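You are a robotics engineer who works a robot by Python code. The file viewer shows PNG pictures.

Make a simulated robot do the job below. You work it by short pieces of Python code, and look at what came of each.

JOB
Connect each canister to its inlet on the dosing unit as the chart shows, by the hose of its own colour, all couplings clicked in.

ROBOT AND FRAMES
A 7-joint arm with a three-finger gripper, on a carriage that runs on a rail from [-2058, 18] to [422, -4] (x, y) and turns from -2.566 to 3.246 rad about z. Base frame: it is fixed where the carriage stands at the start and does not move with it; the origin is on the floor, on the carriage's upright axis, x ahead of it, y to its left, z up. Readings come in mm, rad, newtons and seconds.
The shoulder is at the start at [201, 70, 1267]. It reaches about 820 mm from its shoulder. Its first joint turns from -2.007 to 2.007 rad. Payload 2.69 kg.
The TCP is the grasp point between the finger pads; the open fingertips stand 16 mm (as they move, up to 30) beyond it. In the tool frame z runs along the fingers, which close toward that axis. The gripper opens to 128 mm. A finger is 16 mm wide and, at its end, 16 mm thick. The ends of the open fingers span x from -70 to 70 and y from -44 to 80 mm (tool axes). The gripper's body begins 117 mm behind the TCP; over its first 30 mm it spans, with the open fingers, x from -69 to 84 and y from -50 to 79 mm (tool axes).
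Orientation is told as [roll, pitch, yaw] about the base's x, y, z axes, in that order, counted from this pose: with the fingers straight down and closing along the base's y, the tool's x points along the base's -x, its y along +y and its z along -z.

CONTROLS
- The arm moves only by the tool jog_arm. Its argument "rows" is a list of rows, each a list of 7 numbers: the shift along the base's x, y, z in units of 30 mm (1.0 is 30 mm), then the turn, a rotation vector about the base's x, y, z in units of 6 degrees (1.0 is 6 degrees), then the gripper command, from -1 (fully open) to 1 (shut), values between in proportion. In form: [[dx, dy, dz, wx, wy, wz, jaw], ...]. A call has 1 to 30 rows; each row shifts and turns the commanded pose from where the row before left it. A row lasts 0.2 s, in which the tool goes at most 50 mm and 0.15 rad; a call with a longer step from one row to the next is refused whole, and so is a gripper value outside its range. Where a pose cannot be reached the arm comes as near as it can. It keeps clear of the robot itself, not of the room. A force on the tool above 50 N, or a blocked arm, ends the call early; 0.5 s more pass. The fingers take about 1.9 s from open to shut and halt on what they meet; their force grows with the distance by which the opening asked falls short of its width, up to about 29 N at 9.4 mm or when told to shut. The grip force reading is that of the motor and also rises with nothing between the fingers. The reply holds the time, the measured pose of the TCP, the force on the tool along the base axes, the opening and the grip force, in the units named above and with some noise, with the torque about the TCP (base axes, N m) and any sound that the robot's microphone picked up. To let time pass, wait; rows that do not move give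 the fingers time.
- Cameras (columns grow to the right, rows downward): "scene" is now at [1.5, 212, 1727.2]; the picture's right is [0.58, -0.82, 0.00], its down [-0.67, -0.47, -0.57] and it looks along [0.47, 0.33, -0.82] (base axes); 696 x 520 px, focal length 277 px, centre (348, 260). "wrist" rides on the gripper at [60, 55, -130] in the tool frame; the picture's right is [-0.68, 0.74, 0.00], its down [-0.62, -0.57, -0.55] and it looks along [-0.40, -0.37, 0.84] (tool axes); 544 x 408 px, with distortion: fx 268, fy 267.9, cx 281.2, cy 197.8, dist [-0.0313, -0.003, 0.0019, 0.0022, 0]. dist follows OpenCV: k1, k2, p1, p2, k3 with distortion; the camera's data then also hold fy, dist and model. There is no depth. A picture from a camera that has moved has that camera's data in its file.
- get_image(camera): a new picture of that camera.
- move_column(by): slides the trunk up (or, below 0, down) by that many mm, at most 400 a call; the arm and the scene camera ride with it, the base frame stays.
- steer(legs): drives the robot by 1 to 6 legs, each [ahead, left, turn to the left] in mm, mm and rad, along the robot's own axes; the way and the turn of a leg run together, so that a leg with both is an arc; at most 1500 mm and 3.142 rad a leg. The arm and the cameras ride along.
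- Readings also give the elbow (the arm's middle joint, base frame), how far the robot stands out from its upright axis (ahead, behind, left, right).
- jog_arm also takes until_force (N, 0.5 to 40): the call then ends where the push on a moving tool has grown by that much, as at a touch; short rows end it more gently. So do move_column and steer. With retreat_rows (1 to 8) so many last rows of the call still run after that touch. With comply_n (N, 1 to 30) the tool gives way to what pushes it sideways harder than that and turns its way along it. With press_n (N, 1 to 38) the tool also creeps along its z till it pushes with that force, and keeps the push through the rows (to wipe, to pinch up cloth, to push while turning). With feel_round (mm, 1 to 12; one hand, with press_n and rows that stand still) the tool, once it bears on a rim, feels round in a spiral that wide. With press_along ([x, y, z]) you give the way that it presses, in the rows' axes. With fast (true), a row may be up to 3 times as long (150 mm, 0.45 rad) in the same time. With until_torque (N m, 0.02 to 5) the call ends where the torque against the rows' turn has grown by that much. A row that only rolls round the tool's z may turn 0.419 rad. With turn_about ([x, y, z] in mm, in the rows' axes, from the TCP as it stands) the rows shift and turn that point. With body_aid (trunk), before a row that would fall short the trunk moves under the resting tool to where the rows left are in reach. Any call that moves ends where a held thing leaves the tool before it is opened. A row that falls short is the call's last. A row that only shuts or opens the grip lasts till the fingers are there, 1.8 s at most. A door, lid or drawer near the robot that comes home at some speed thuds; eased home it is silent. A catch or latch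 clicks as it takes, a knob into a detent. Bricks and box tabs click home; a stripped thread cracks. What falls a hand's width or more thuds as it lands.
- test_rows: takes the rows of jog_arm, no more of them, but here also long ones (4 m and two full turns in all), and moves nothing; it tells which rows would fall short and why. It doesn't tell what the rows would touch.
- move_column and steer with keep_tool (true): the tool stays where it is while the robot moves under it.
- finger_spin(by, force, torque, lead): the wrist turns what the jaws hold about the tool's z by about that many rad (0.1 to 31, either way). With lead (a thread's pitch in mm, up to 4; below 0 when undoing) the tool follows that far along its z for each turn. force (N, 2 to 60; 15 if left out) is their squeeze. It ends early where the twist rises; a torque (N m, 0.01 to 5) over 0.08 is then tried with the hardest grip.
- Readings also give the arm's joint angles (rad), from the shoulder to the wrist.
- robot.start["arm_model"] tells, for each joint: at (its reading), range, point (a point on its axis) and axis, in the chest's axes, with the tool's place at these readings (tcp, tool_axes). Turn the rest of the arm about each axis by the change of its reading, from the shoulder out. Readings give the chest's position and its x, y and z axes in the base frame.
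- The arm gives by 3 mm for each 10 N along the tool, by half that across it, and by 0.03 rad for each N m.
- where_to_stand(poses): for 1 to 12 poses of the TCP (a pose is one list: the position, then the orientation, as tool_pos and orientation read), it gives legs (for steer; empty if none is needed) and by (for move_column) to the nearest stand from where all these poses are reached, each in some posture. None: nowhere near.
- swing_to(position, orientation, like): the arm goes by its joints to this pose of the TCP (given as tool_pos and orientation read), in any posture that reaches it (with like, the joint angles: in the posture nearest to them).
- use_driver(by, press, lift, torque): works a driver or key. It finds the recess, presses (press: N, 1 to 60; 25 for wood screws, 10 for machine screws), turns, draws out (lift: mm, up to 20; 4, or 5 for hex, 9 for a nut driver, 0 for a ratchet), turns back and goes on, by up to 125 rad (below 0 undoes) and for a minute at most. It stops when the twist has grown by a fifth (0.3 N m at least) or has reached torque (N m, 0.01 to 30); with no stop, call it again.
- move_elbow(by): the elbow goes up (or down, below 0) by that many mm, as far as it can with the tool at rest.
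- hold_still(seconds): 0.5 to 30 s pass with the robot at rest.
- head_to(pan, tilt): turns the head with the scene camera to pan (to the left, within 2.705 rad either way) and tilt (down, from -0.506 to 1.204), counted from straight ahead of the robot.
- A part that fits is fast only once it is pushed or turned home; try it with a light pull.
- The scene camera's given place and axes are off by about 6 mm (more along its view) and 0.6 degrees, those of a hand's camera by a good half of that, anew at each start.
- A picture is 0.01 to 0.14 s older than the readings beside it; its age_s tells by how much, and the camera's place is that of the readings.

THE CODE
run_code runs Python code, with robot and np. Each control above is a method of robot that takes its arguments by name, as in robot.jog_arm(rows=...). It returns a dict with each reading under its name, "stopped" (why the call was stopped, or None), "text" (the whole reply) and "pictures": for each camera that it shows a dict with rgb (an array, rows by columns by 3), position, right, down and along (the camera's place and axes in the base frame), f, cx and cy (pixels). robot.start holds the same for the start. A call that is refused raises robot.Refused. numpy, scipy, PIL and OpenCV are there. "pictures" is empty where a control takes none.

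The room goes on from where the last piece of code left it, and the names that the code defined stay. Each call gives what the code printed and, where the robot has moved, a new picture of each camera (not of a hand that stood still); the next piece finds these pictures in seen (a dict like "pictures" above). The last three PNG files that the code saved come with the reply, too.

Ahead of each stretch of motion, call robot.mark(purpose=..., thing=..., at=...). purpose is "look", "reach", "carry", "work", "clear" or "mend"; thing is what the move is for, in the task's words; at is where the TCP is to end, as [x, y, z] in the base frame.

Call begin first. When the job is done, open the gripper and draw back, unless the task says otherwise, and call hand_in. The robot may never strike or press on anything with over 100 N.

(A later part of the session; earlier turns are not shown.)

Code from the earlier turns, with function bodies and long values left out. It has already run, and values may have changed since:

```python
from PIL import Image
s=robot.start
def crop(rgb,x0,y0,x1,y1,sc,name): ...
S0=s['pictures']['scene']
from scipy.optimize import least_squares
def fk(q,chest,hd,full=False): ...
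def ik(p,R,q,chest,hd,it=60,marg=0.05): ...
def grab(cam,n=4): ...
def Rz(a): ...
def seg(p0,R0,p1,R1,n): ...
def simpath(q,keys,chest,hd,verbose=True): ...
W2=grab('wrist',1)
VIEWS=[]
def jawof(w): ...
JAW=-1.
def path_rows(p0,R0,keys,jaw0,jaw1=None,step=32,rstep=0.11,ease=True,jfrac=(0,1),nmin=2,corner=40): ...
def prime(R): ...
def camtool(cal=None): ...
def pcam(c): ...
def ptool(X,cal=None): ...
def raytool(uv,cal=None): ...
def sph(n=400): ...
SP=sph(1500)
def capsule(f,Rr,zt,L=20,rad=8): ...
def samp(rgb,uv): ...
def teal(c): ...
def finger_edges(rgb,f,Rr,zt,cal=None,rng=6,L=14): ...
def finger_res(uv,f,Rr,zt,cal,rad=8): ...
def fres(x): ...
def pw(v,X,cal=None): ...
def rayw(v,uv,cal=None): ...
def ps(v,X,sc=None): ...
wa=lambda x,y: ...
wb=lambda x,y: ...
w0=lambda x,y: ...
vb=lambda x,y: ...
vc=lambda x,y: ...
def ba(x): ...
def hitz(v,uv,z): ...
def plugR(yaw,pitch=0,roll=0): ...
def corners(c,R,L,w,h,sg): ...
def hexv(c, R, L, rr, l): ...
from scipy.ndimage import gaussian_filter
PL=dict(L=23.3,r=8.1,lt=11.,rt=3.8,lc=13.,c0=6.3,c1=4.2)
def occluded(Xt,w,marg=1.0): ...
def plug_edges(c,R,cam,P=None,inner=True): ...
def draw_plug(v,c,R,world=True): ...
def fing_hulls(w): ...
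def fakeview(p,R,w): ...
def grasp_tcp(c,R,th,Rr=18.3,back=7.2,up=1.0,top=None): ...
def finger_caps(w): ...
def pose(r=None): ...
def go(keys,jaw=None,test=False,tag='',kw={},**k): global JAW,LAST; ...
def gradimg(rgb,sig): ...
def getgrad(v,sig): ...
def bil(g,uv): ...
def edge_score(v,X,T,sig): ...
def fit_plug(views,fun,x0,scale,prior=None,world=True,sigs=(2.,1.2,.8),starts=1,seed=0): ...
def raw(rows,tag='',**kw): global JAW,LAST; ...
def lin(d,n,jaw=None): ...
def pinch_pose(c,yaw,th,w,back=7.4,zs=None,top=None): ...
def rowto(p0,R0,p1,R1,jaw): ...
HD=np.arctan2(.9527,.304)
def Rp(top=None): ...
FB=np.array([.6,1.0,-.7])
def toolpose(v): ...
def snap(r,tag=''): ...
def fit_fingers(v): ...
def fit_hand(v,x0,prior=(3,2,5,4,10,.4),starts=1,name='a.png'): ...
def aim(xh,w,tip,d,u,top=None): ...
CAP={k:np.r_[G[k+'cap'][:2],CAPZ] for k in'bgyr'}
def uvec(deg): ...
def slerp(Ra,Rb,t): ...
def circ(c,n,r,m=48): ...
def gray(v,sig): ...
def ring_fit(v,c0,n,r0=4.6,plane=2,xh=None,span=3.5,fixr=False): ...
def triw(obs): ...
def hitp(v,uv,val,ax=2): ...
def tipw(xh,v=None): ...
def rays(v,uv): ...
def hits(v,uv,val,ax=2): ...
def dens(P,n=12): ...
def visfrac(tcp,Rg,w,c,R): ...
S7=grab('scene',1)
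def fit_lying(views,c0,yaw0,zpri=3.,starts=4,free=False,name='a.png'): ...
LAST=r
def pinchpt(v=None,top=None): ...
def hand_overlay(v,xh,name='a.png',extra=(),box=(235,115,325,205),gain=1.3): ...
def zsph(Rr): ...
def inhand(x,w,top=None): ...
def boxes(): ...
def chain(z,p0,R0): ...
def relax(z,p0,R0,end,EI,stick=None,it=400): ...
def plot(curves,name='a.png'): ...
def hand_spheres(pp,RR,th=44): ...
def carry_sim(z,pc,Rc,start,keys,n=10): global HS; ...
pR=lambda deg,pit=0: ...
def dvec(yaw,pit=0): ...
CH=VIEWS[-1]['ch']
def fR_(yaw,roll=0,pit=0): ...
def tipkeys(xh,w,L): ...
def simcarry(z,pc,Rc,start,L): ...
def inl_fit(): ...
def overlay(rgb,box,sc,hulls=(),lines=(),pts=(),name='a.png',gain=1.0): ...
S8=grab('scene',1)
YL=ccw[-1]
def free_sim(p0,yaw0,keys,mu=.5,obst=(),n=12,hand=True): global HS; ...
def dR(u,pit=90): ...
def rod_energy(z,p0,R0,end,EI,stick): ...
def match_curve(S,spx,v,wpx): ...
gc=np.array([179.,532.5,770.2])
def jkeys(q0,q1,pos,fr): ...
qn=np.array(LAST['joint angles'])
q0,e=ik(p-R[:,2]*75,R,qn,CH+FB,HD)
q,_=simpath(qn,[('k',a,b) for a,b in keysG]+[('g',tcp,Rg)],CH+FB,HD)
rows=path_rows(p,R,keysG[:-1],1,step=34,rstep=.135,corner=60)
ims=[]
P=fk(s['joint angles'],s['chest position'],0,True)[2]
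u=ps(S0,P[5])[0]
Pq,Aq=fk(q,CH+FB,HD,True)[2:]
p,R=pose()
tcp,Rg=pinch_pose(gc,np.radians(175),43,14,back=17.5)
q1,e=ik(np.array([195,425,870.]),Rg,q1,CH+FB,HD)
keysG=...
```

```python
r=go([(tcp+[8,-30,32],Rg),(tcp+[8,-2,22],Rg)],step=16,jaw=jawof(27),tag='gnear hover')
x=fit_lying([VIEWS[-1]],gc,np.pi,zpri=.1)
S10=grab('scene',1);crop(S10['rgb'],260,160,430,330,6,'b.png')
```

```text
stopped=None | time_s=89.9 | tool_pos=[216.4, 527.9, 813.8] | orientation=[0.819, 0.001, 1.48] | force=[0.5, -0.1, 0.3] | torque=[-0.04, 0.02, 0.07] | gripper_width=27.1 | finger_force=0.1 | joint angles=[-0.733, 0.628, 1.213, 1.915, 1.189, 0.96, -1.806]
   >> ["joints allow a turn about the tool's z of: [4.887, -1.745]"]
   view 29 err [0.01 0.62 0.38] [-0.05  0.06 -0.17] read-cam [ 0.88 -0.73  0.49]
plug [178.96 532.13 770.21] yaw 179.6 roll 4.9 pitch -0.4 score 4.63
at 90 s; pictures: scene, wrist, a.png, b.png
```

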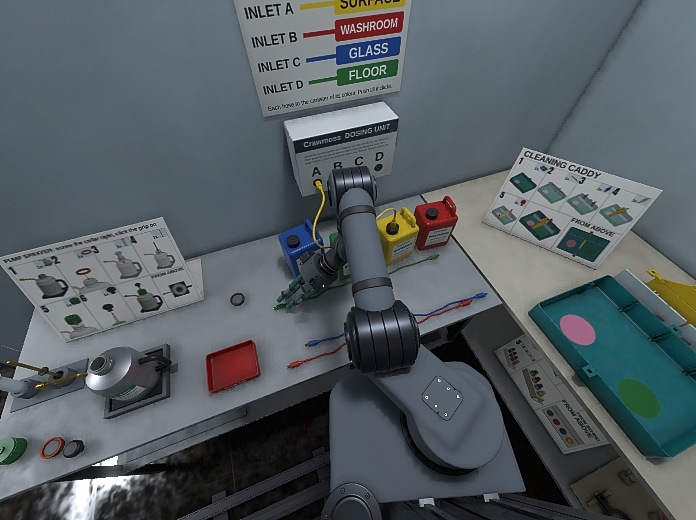

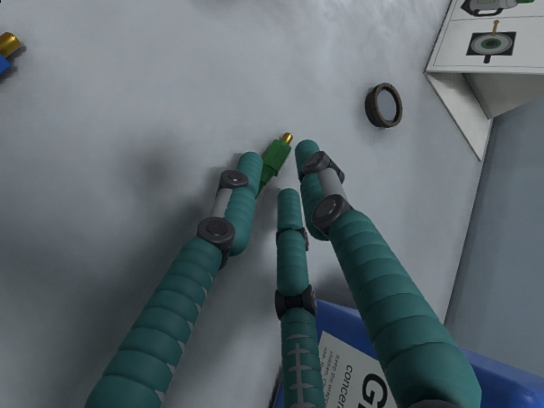

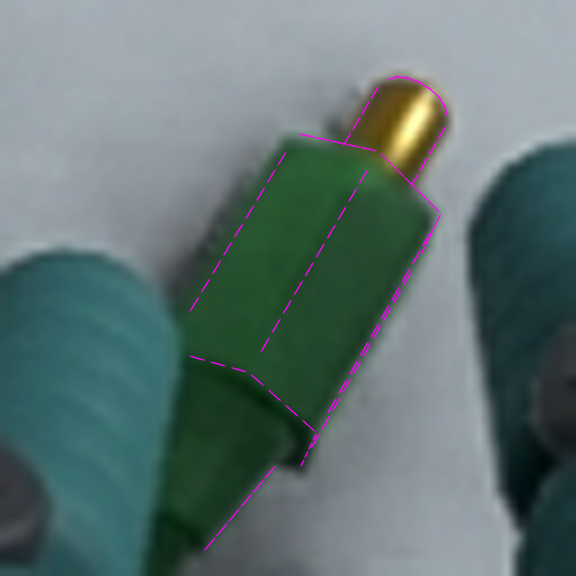

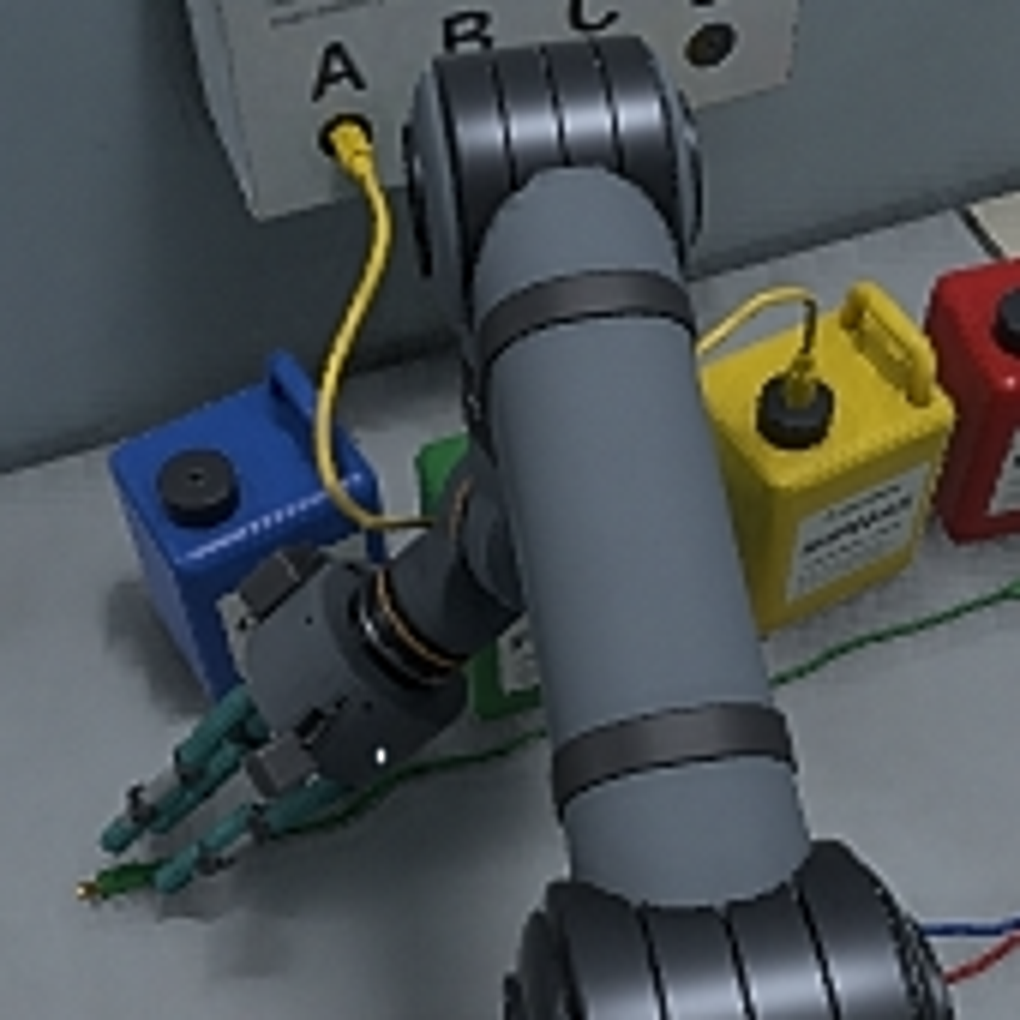

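```python
def touchdown(x,yaw_off=0,zs=770.3,tag='',back=20.0):
    p,R=pose();p1,R1=pinch_pose(x[:3],x[3],43,26,back=back,zs=zs+2.5)
    if yaw_off:
        q=x[:3]-plugR(x[3])[:,0]*back;q[2]=zs+2.5;Q=Rz(np.radians(yaw_off));p1=q+Q@(p1-q);R1=Q@R1
    rows=path_rows(p,R,[(p1,R1)],JAW,step=5,ease=False)+lin([0,0,-7],8)
    r=raw(rows,tag,until_force=2.5);q=pinchpt();print('pinch',q)
    x1=fit_lying([VIEWS[-1]],np.r_[x[:2],q[2]],x[3],zpri=.2,starts=3)
    print('back,lat',(x1[:3]-q)@plugR(x1[3]));return x1
x1=touchdown(x,yaw_off=-4,tag='gnear touch')
```

```text
stopped=stopped in row 8: the force on the tool changed by as much as was asked; the commanded pose now lies on the row's line, as far along as the tool got | time_s=91.9 | tool_pos=[208.0, 529.3, 794.6] | orientation=[0.822, 0.001, 1.486] | force=[-0.3, -0.4, 0.1] | torque=[0.02, -0.01, 0.03] | gripper_width=27.1 | finger_force=0.1 | joint angles=[-0.742, 0.614, 1.283, 1.848, 1.208, 0.958, -1.81]
   >> ["joints allow a turn about the tool's z of: [4.887, -1.745]", "stopped in row 8: the force on the tool changed by as much as was asked; the commanded pose now lies on the row's line, as far along as the tool got"]
   view 30 pose [207.81 531.13 793.12]
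pinch [199.17 531.83 770.31]
plug [179.55 531.34 770.28] yaw 180.8 roll 2.1 pitch 0.8 score 4.18
back,lat [19.63  0.23 -0.02]
at 92 s; pictures: scene, wrist, a.png
```

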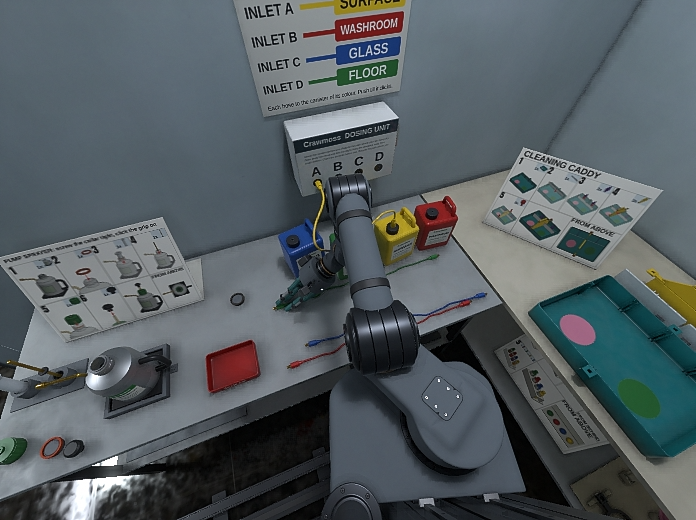

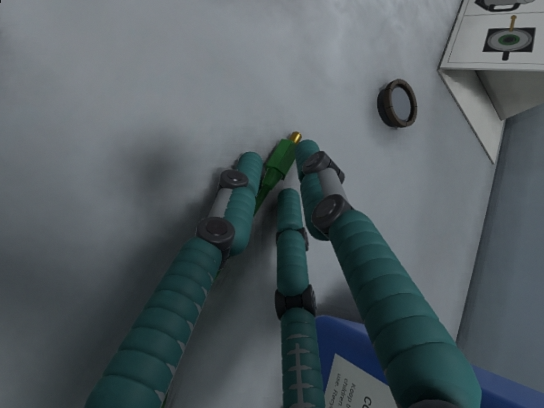

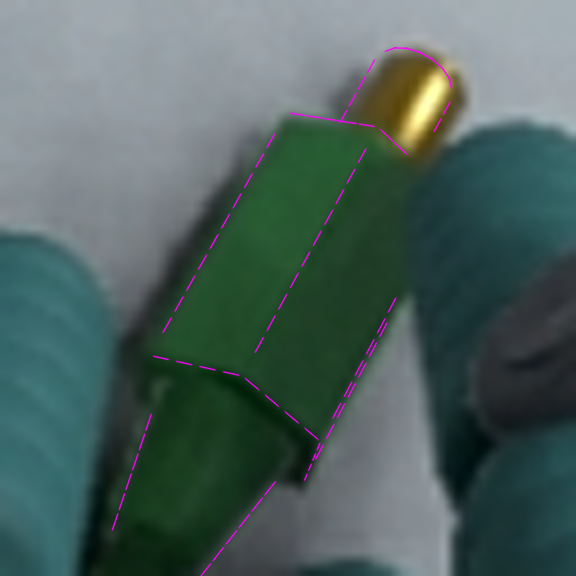

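```python
HP=(1,1.5,4,4,10,.4)
def close_neck(x1,tag,want=17.6,yaw0=0):
    q=pinchpt();Rq=plugR(x1[3]);e=(x1[:3]-q)@Rq;w=VIEWS[-1]['w'];dR_=(w/2+8-14.5)/2
    d=Rq[:,0]*(e[0]-dR_*.68+.8-want)+Rq[:,1]*e[1]
    rows=lin(d+[0,0,-1.3],1,jawof(19))+lin([0,0,-.8],1,jawof(19))+[[0]*6+[1]]*3
    r=raw(rows,tag);xh=fit_hand(VIEWS[-1],[17.5,-.8,43.5,yaw0,0,0],prior=HP,name=None)
    hand_overlay(VIEWS[-1],xh,box=(235,105,325,195));return xh
xh=close_neck(x1,'gnear pinched',want=18.2,yaw0=4)
```

```text
stopped=None | time_s=97.9 | tool_pos=[207.8, 530.8, 791.9] | orientation=[0.822, -0.002, 1.49] | force=[0.3, 0.1, 1.3] | torque=[0.04, -0.02, 0.01] | gripper_width=13.2 | finger_force=28.8 | joint angles=[-0.74, 0.613, 1.293, 1.838, 1.208, 0.96, -1.812]
   >> ['mean force: [0.31, 0.18, 0.05]', "joints allow a turn about the tool's z of: [4.887, -1.745]"]
   view 31 pose [208.2  532.01 790.61]
hand fit back,h,theta,yaw,roll,lat [ 18.26  -1.35  42.74   4.11 -15.96   0.62] score 3.70 tip(tool) [ 3.6  20.24 52.14]
at 98 s; pictures: scene, wrist, a.png
```

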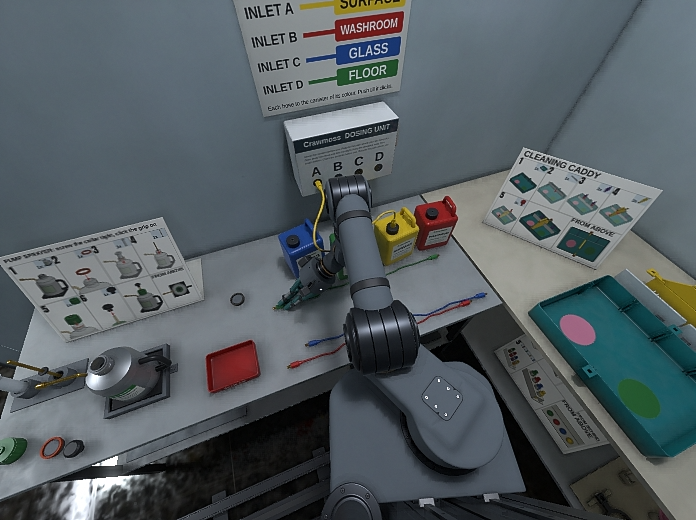

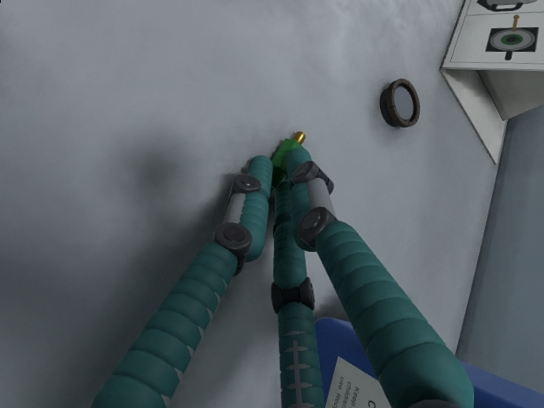

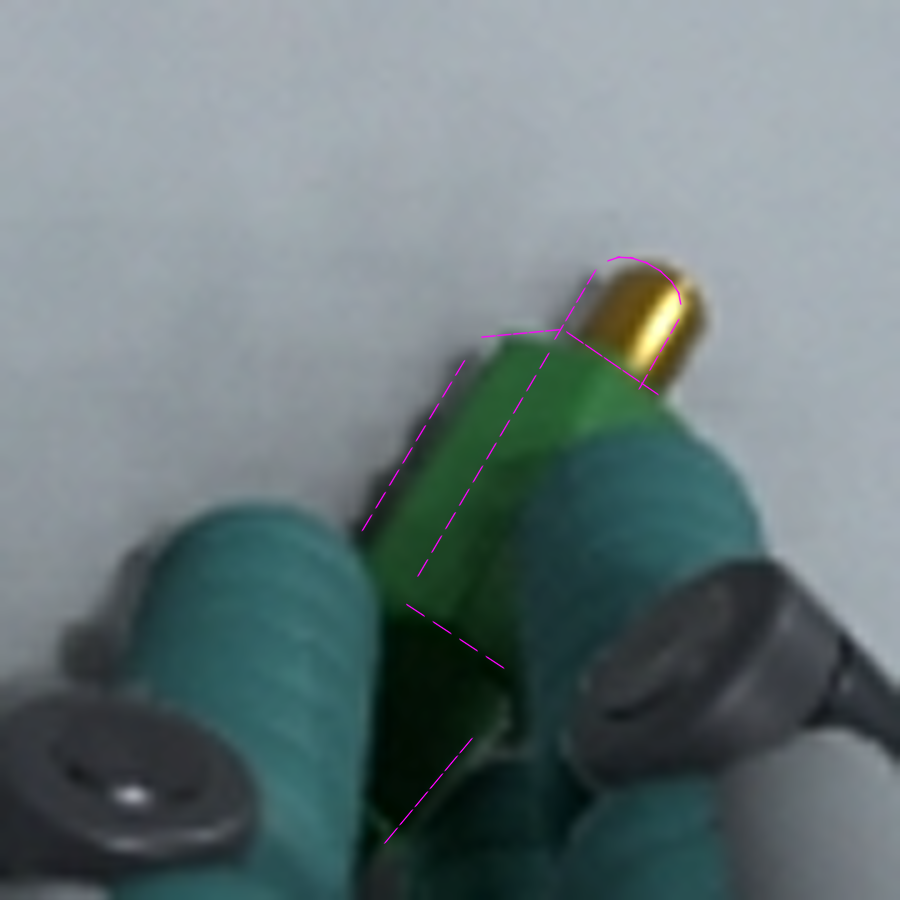

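```python
LUMW=.25
def gradimg(rgb,sig):
    a=rgb.astype(float);S=a.sum(2)+40;a=np.stack([(a[...,0]-a[...,1])/S*330,(a[...,2]-(a[...,0]+a[...,1])/2)/S*330,np.sqrt(a.mean(2)+8)*16*1.7*LUMW],-1)
    return np.stack([np.stack([gaussian_filter(a[...,c],sig,order=o) for c in range(3)],-1) for o in((0,1),(1,0))],0)
for v in VIEWS: v.pop('g',None)
# refit plug sizes on several clear views
ks=['L','r','lt','rt','c0','c1']
for vi,x0 in((29,[178.96,532.13,770.,np.pi]),(15,[932.3,357.2,771.3,np.radians(-52.3)]),(1,[246.3,373,770,3.06]),(28,[179,331,770,np.pi]),(28,[246.3,373,770,3.06])):
    xx,sc=fit_plug([VIEWS[vi]],lambda x:(np.r_[x[:2],x0[2]],plugR(x[2])),[x0[0],x0[1],x0[3]],[1,1,.03],starts=4)
    xb,sc=fit_plug([VIEWS[vi]],lambda x:(np.r_[x[:2],x0[2]],plugR(x[2]),{**PL,**dict(zip(ks,x[3:]))}),[*xx,*[PL[k] for k in ks]],[1,1,.03,.5,.3,.5,.3,.3,.3],sigs=(1.,.7));print(vi,xb,np.degrees(xb[2]).round(1),round(sc,2))
x2=fit_lying([VIEWS[31]],[179.2,532,769.9],np.pi,zpri=.1,name='a.png')
```

```text
29 [179.25 532.17   3.13  23.39   8.29  11.89   3.31   5.52   2.98] 179.5 3.68
15 [931.86 357.24  -0.9   24.09   8.78  11.71   3.22   6.73   3.75] -51.5 3.94
1 [245.08 372.33   3.05  23.51   8.68  12.13   3.29   5.66   3.41] 175.0 4.0
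28 [179.2  329.41   3.12  24.85   8.44  12.07   3.36   5.69   2.7 ] 179.0 4.55
28 [245.39 372.22   3.06  23.85   8.11  12.28   3.38   5.48   3.55] 175.4 3.78
plug [178.97 533.73 769.89] yaw 177.8 roll -1.5 pitch -0.2 score 3.95
at 98 s; pictures: a.png
```

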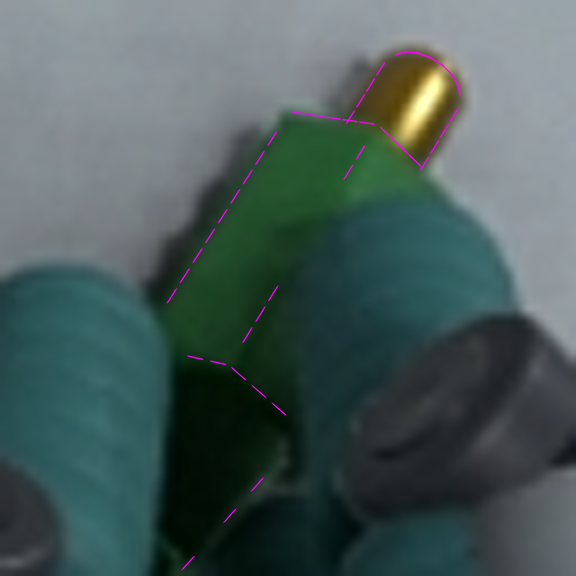

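```python
PL.update(L=24.,r=8.3,lt=12.,rt=3.35,c0=5.7,c1=3.4);CAPZ=937.4;FY=753.5
def world2hand(v,x):
    p,R=toolpose(v);c=(x[:3]-p)@R;d=R.T@plugR(x[3],x[5])[:,0]
    f=lambda y:np.r_[inhand(np.r_[y[:4],0,y[4]],v['w'])[0]-c,(inhand(np.r_[y[:4],0,y[4]],v['w'])[1][:,0]-d)*20]
    y=least_squares(f,[18,0,43,0,0]).x;return np.r_[y[:4],np.degrees(x[4]),y[4]]
x2=fit_lying([VIEWS[31]],[179.,533.7,769.9],np.radians(178),zpri=.1,name=None,starts=1);xh=world2hand(VIEWS[31],x2);print(xh)
xh_=fit_hand(VIEWS[31],[18.5,-.5,43,2,0,0],prior=HP,name=None)
cur=[]
KS={'e':[((150,480,830),dR(178,10)),((160,380,930),dR(165,50)),((290,440,985),dR(150,88)),((430,587,975),dR(150)),((430,587,927),dR(150))],
 'f':[((130,470,830),dR(178,10)),((130,360,950),dR(170,50)),((270,420,990),dR(170,88)),((430,587,975),dR(170)),((430,587,927),dR(170))]}
for (name,K),col in zip(KS.items(),[(0,150,0),(0,0,255),(255,0,0)]):
    for mu in(.17,.3):
        print(name,mu,end='');o,zg=free_sim([180,532,770],np.pi,K,mu=mu,n=20);cur+=[(o[-1],col,2 if mu<.2 else 1)]+[(P,col,1) for P in o[2:4] if mu<.2]
plot(cur+[(YL,(230,180,0),2)])
```

```text
plug [179.35 533.21 769.9 ] yaw 177.1 roll 9.4 pitch 0.3 score 3.81
[18.46 -1.42 42.65  1.9   9.35  0.6 ]
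hand fit back,h,theta,yaw,roll,lat [18.57 -1.28 42.78  2.17 -0.14  0.13] score 3.74 tip(tool) [ 1.74 20.98 52.8 ]
e 0.17  free plug [672. 500. 765.] yaw 33 pitch 2 wrist [472. 372. 975.]
e 0.3  free plug [661. 508. 765.] yaw 34 pitch 1 wrist [465. 373. 975.]
f 0.17  free plug [642. 495. 765.] yaw 31 pitch 1 wrist [437. 372. 975.]
f 0.3  free plug [623. 500. 765.] yaw 31 pitch 0 wrist [420. 376. 975.]
at 98 s; pictures: a.png
```

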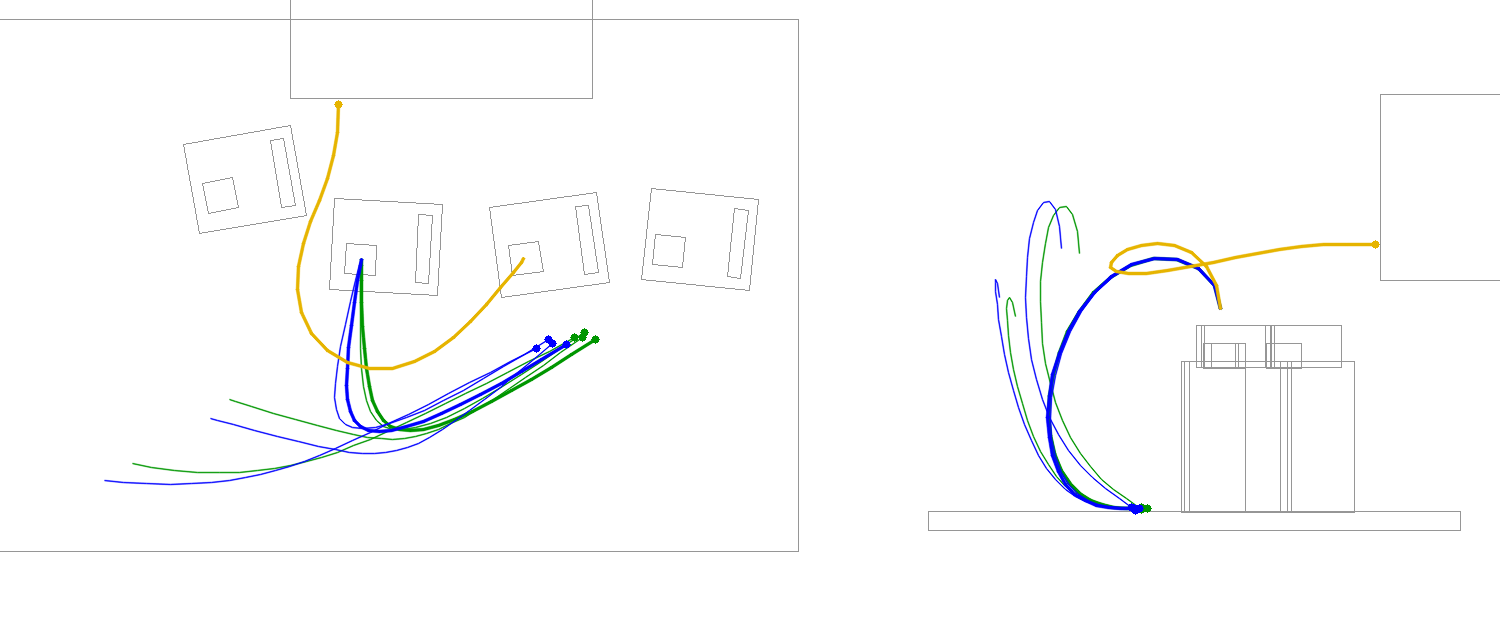

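```python
xh=np.array([18.5,-1.35,42.7,2.,0,.3]);w=VIEWS[-1]['w']
CAP['g']=np.array([429.,587.5,CAPZ])
def pkeys(xh,w,K): return [aim(xh,w,t,R_[:,0],R_[:,2]) for t,R_ in K]
KG=[((145,475,825),dR(177,8)),((150,378,935),dR(168,48)),((280,435,990),dR(160,86)),(CAP['g']+[0,0,40],dR(160))]
keys=pkeys(xh,w,KG)
q,e=simpath(np.array(LAST['joint angles']),[('k',a,b) for a,b in keys],CH+FB,HD)
robot.mark(purpose='carry',thing='green hose, left plug to the green canister',at=[float(a) for a in keys[-1][0]])
r=go(keys,step=24,rstep=.1,corner=70,tag='gcap 40')
if r:
    v=VIEWS[-1];xh2=fit_hand(v,xh,prior=HP,name=None);print(tipw(xh2))
    overlay(v['rgb'],(230,60,380,200),6,[],draw_plug(v,*inhand(xh2,v['w']),False),pts=pw(v,CAP['g']),name='a.png',gain=1.4)
```

```text
k          [-0.92  0.76  0.97  2.24  1.39  0.8  -1.89] err 0.000 rot 8 trav 1.5
  k          [-1.19  0.32  0.21  2.35 -0.22  0.66  0.67] err 0.000 rot 41 trav 7.5
  k          [-1.09  0.2   0.6   1.68 -0.94  1.71  0.6 ] err 0.000 rot 39 trav 3.2
  k          [-0.77  0.2   0.93  1.13 -1.21  1.88  0.19] err 0.000 rot 4 trav 2.1
stopped=None | time_s=104.2 | tool_pos=[411.1, 593.0, 1033.0] | orientation=[-0.746, -0.03, 1.222] | force=[-1.3, 0.1, -0.2] | torque=[0.02, -0.01, -0.05] | gripper_width=13.1 | finger_force=29.3 | joint angles=[-0.719, 0.14, 0.922, 1.14, -1.208, 1.894, 0.182]
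   >> ["joints allow a turn about the tool's z of: [3.665, -3.142]"]
   view 32 err [ 2.1  -0.93 -0.13] [-0.43  0.02 -0.06] read-cam [-0.7  -0.53  2.74]
hand fit back,h,theta,yaw,roll,lat [18.8  -1.08 46.07 -0.13 -1.31  0.37] score 3.53 tip(tool) [ 0.27 23.12 51.17]
(array([428.96, 588.54, 977.03]), array([-0.04,  0.05, -1.  ]))
at 104 s; pictures: scene, wrist, a.png
```

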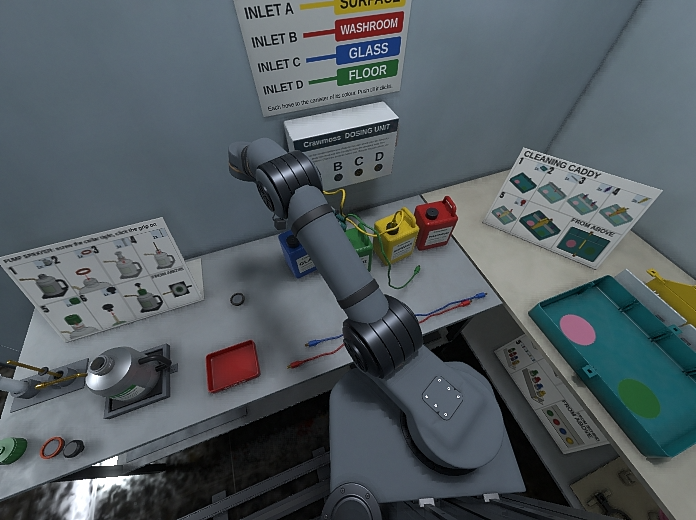

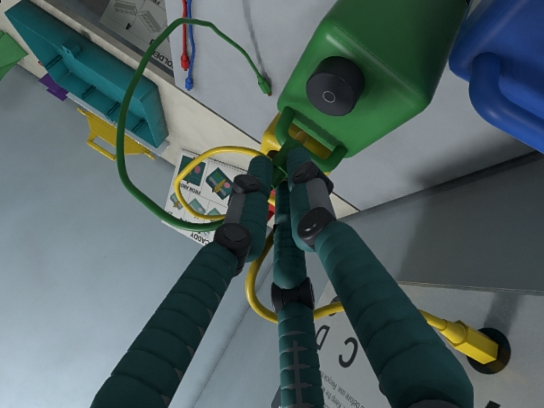

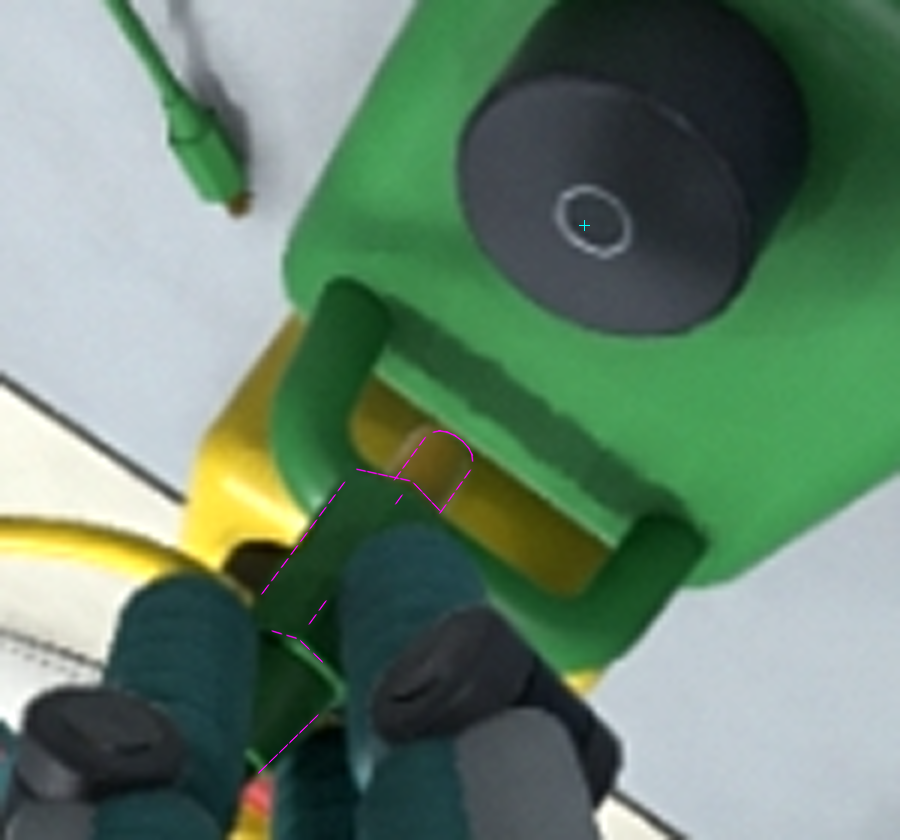

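```python
v=VIEWS[-1];uG,cG,_=ring_fit(v,CAP['g'],[0,0,1],r0=5.);print(triw([(v,uG),(W2,wa(685,346))]))
xa=(xh+xh2)/2
pt,Rt=aim(xa,w,cG+[0,0,9],[0,0,-1],uvec(160))
r=go([(pt,Rt)],step=10,tag='gcap 9')
v=VIEWS[-1];xh3=fit_hand(v,xa,prior=HP,name=None,starts=3);print(tipw(xh3))
uG2,cG2,_=ring_fit(v,cG,[0,0,1],r0=5.,xh=xh3,span=2.5,fixr=True)
overlay(v['rgb'],(262,108,332,188),12,[],draw_plug(v,*inhand(xh3,v['w']),False)+[pw(v,circ(cG2,[0,0,1],5.)[0])],name='a.png',gain=2)
```

```text
ring [427.55 588.19 937.4 ] r 4.81 score 20.1 vis 1.00
(array([430.14, 588.27, 934.93]), [0.05, 0.05])
stopped=None | time_s=107.6 | tool_pos=[406.0, 596.0, 1000.1] | orientation=[-0.78, -0.018, 1.222] | force=[-1.1, -0.6, -0.5] | torque=[0.02, -0.02, -0.02] | gripper_width=13.1 | finger_force=29.0 | joint angles=[-0.719, 0.122, 1.03, 1.077, -1.218, 1.895, 0.213]
   >> ["joints allow a turn about the tool's z of: [3.491, -3.142]"]
   view 33 err [-1.35  1.6  -0.54] [-0.05 -0.35 -0.05] read-cam [-0.83 -1.03  1.67]
hand fit back,h,theta,yaw,roll,lat [18.8  -1.05 44.97  0.86  3.15  0.32] score 3.59 tip(tool) [ 0.97 22.56 51.71]
(array([425.95, 590.01, 945.81]), array([-0.,  0., -1.]))
ring [426.92 589.3  937.4 ] r 5.16 score 9.9 vis 1.00
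at 108 s; pictures: scene, wrist, a.png
```

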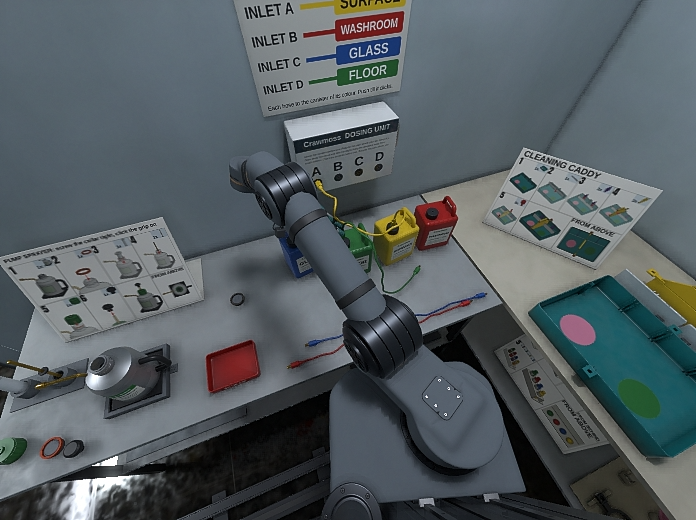

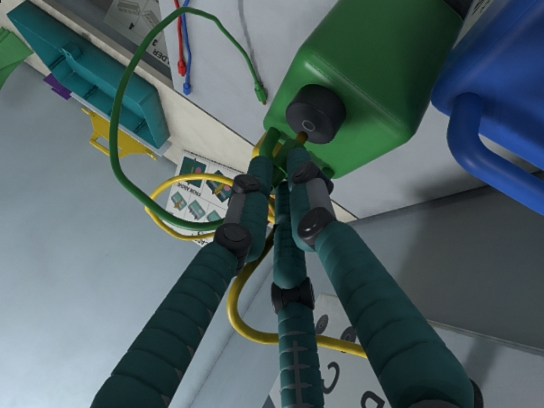

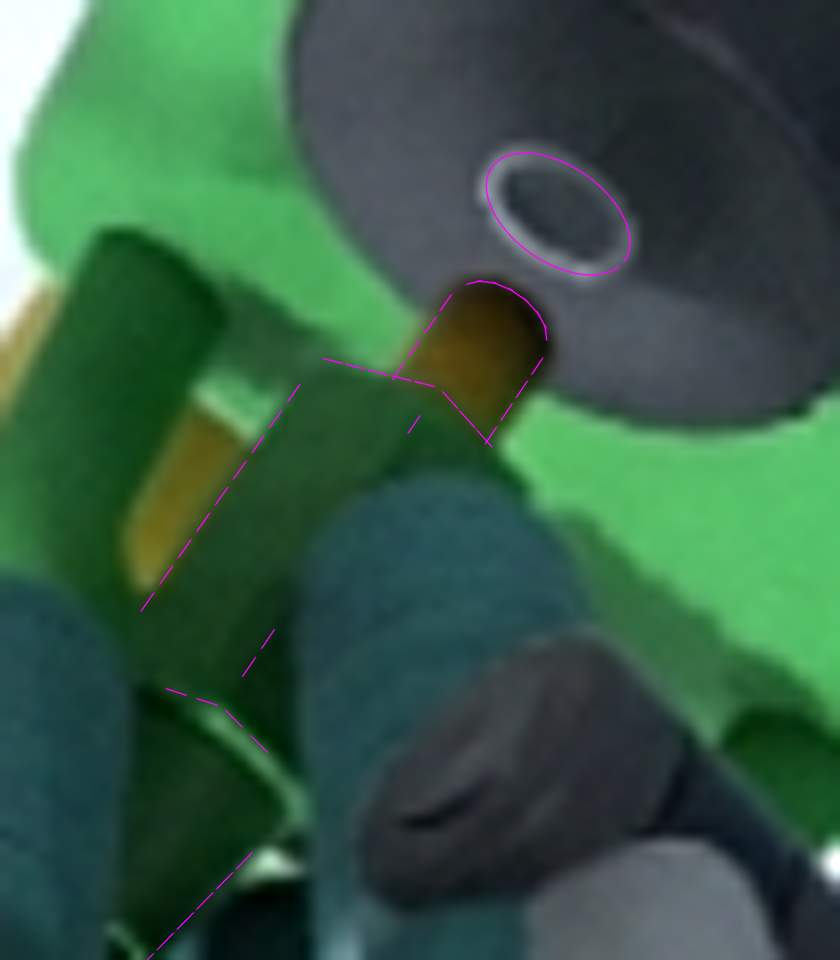

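```python
def ray_touch(v,xh,uv,plane,ax,sgn,tag,lead=1.2,past=2.8):
    t,_=tipw(xh,v);c,d=rayw(v,uv);d=d[0];a=hitp(v,uv,plane-sgn*lead,ax);b=hitp(v,uv,plane+sgn*past,ax);print('tip',t,'->',a,'->',b)
    D=a-t;n=max(2,int(np.ceil(np.linalg.norm(D)/2.2)));D1=D.copy();D1[ax]*=.8
    rows=lin(D1,n)+lin(D-D1,1)+lin(b-a,int(np.ceil(np.linalg.norm(b-a)/.7)))
    r=raw(rows,tag,until_force=2.5);print('tip now',tipw(xh)[0]);return r
robot.mark(purpose='work',thing='green hose coupling into the green canister',at=[408,595,980])
r=ray_touch(VIEWS[-1],xh3,uG2,937.0,2,-1,'gcap touch',lead=1.2,past=3)
v=VIEWS[-1];t1=tipw(xh3)[0];g0=hitp(VIEWS[-2],uG2,t1[2])
uG3,cG3,_=ring_fit(v,g0,[0,0,1],r0=5.,xh=xh3,span=2,fixr=True);print('offset',cG3-t1)
overlay(v['rgb'],(277,115,322,160),18,[],[pw(v,circ(cG3,[0,0,1],5.)[0]),pw(v,circ(t1,[0,0,1],3.35)[0])],name='a.png',gain=3)
```

```text
tip [425.95 590.01 945.81] -> [425.77 589.27 938.2 ] -> [431.79 589.42 934.  ]
stopped=stopped in row 15: the force on the tool changed by as much as was asked; the commanded pose now lies on the row's line, as far along as the tool got | time_s=111.1 | tool_pos=[410.1, 595.4, 990.0] | orientation=[-0.778, -0.019, 1.22] | force=[-1.1, 0.1, -0.4] | torque=[0.01, 0.01, -0.01] | gripper_width=13.1 | finger_force=28.7 | joint angles=[-0.719, 0.129, 1.037, 1.107, -1.197, 1.848, 0.253]
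   >> ["joints allow a turn about the tool's z of: [3.491, -3.142]", "stopped in row 15: the force on the tool changed by as much as was asked; the commanded pose now lies on the row's line, as far along as the tool got"]
   view 34 pose [410.55 594.72 988.26]
tip now [429.58 587.66 935.6 ]
ring [428.95 588.39 935.6 ] r 5.00 score 12.6 vis 0.67
offset [-0.63  0.72  0.  ]
at 111 s; pictures: scene, wrist, a.png
```

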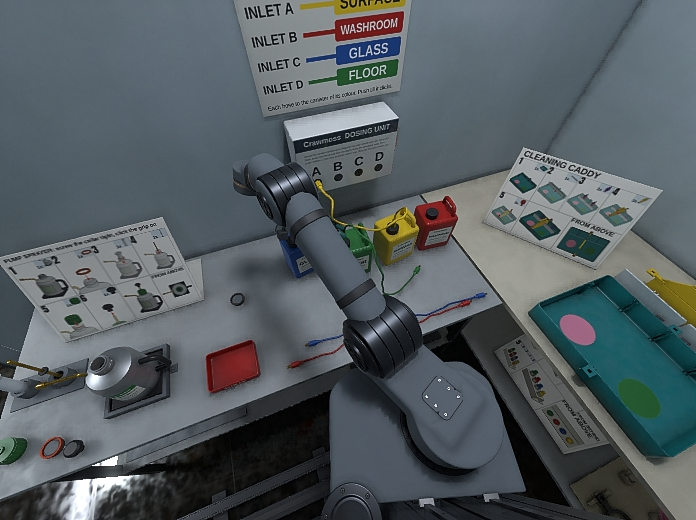

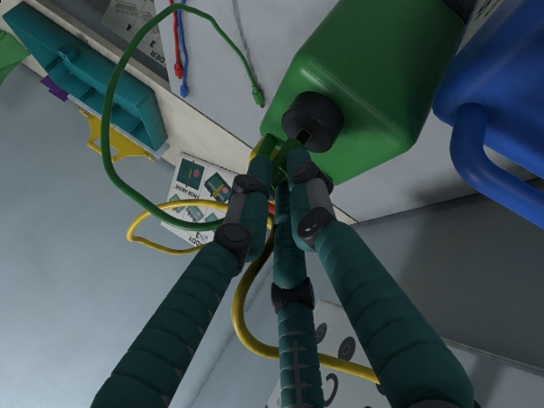

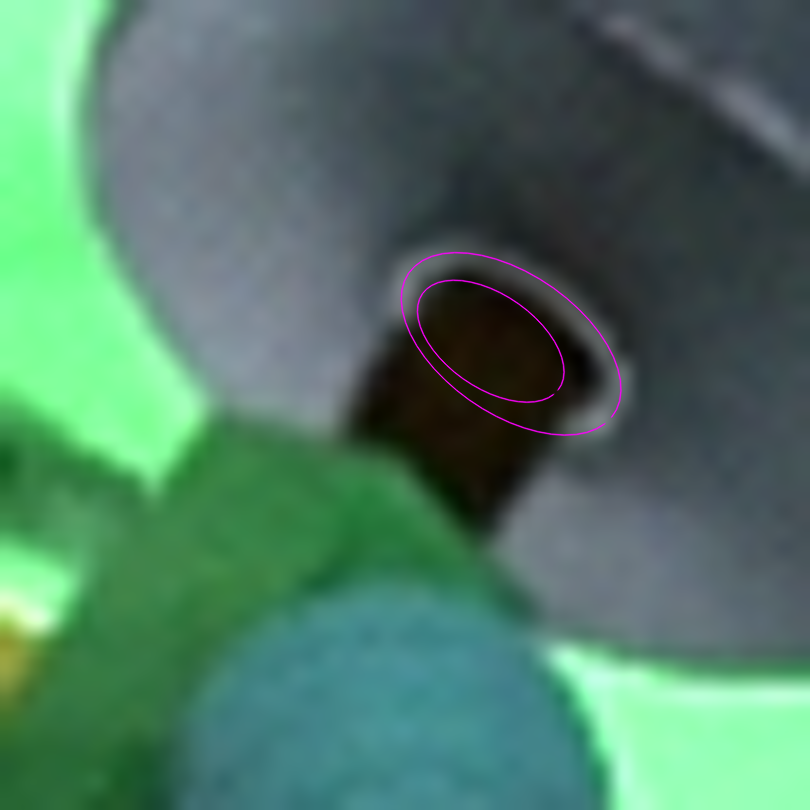

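```python
def seat(xh,d,off,face,tag,fmax=20):
    d=np.array(d,float)
    r=raw(lin(off,1)+lin(d*13,11),tag+' in',until_force=7)
    dep=(tipw(xh)[0]-face)@d;print('depth %.1f'%dep)
    if dep<3: return False
    if 'snap' not in r['text']:
        r=raw(lin(d*17,12),tag+' push',until_force=fmax);dep=(tipw(xh)[0]-face)@d;print('depth %.1f'%dep)
    return 'snap' in r['text']
def pull(d,tag,target=4.):
    d=np.array(d,float)
    for i in range(3):
        f=np.array(LAST.get('mean force',LAST['force']))@d
        if f>2.5:break
        raw(lin(-d*min(9,(target-f)*.36),2)+lin([0,0,0],2),tag+' pull')
ok=seat(xh3,[0,0,-1],[-.55,.6,0],cG3,'gcap');print(ok)
if ok: pull([0,0,-1],'gcap');print(tipw(xh3))
hand_overlay(VIEWS[-1],xh3,box=(255,105,345,190),gain=2)
```

```text
stopped=stopped in row 9: the force on the tool changed by as much as was asked; the commanded pose now lies on the row's line, as far along as the tool got | time_s=115.4 | tool_pos=[408.9, 594.3, 983.0] | orientation=[-0.785, -0.021, 1.219] | force=[-0.6, -1.5, 0.4] | torque=[-0.04, -0.04, 0.0] | gripper_width=13.1 | finger_force=28.7 | joint angles=[-0.719, 0.126, 1.056, 1.1, -1.199, 1.841, 0.267]
   >> ["joints allow a turn about the tool's z of: [3.491, -3.142]", "stopped in row 9: the force on the tool changed by as much as was asked; the commanded pose now lies on the row's line, as far along as the tool got"]
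   view 35 pose [410.32 595.28 981.89]
depth 6.2
stopped=stopped in row 12: the force on the tool changed by as much as was asked; the commanded pose now lies on the row's line, as far along as the tool got | time_s=118.3 | tool_pos=[408.0, 594.8, 978.8] | orientation=[-0.786, -0.025, 1.221] | force=[-0.3, -1.2, 2.5] | torque=[-0.03, -0.06, 0.02] | gripper_width=13.1 | finger_force=28.9 | joint angles=[-0.717, 0.12, 1.066, 1.098, -1.196, 1.831, 0.281]
   >> ["joints allow a turn about the tool's z of: [3.491, -3.316]", 'heard: snap', "stopped in row 12: the force on the tool changed by as much as was asked; the commanded pose now lies on the row's line, as far along as the tool got"]
   view 36 pose [409.07 596.18 977.5 ]
depth 10.6
True
stopped=None | time_s=119.2 | tool_pos=[408.3, 594.9, 979.1] | orientation=[-0.777, -0.015, 1.222] | force=[-2.9, 0.6, -0.2] | torque=[0.06, 0.02, 0.02] | gripper_width=13.1 | finger_force=29.2 | joint angles=[-0.716, 0.124, 1.059, 1.103, -1.185, 1.824, 0.274]
   >> ['mean force: [-1.48, -0.03, -0.13]', "joints allow a turn about the tool's z of: [3.491, -3.316]"]
   view 37 pose [409.27 596.33 977.91]
stopped=None | time_s=120.1 | tool_pos=[408.4, 596.4, 978.5] | orientation=[-0.771, -0.014, 1.223] | force=[-2.9, -0.4, -6.7] | torque=[0.1, 0.19, 0.0] | gripper_width=13.1 | finger_force=29.0 | joint angles=[-0.714, 0.126, 1.054, 1.108, -1.178, 1.82, 0.272]
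   >> ['mean force: [-2.08, 0.07, -6.58]', "joints allow a turn about the tool's z of: [3.491, -3.316]"]
   view 38 pose [409.58 596.11 977.45]
(array([428.13, 589.03, 924.63]), array([-0.01,  0.  , -1.  ]))
at 120 s; pictures: scene, wrist, a.png
```

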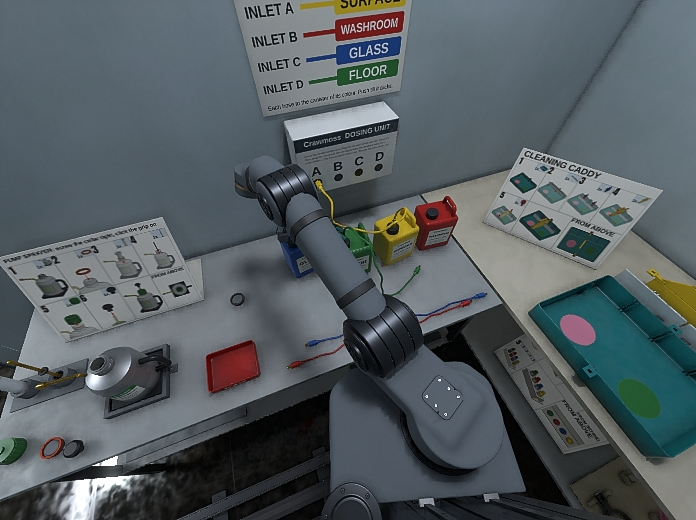

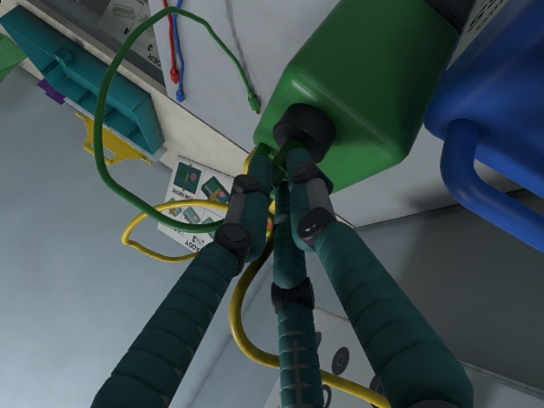

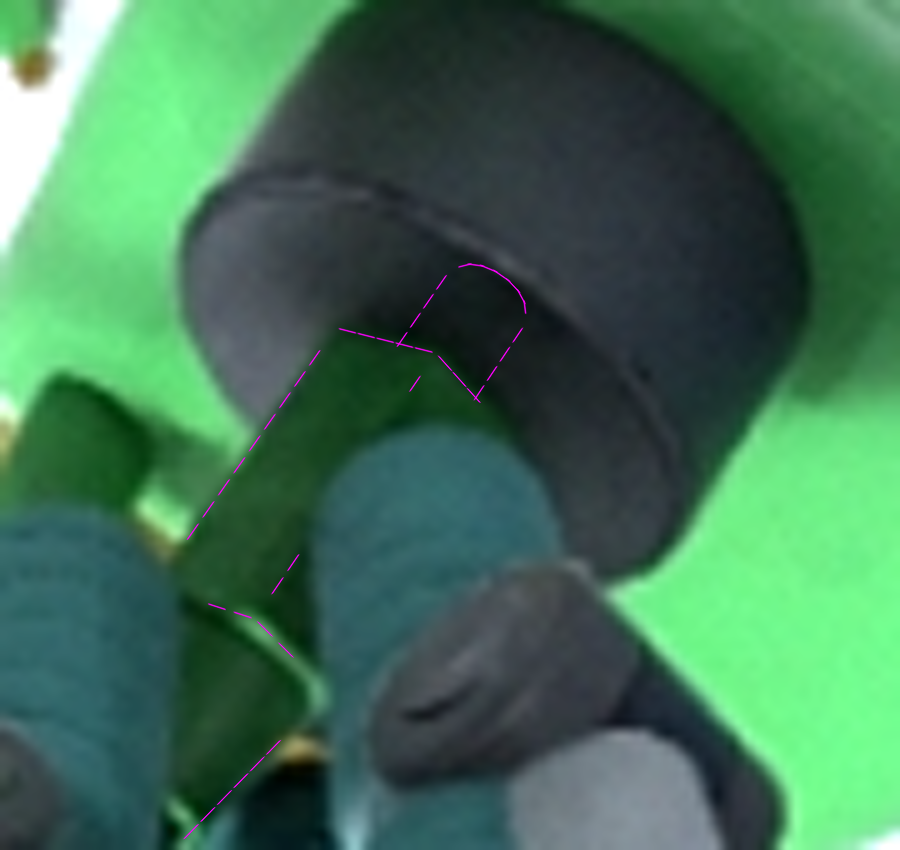

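```python
S11=grab('scene',1);v=VIEWS[-1]
crop(S11['rgb'],305,170,445,310,7.5,'a.png');crop(v['rgb'],80,0,290,290,3.6,'b.png')
```

```text
at 122 s; pictures: a.png, b.png
```

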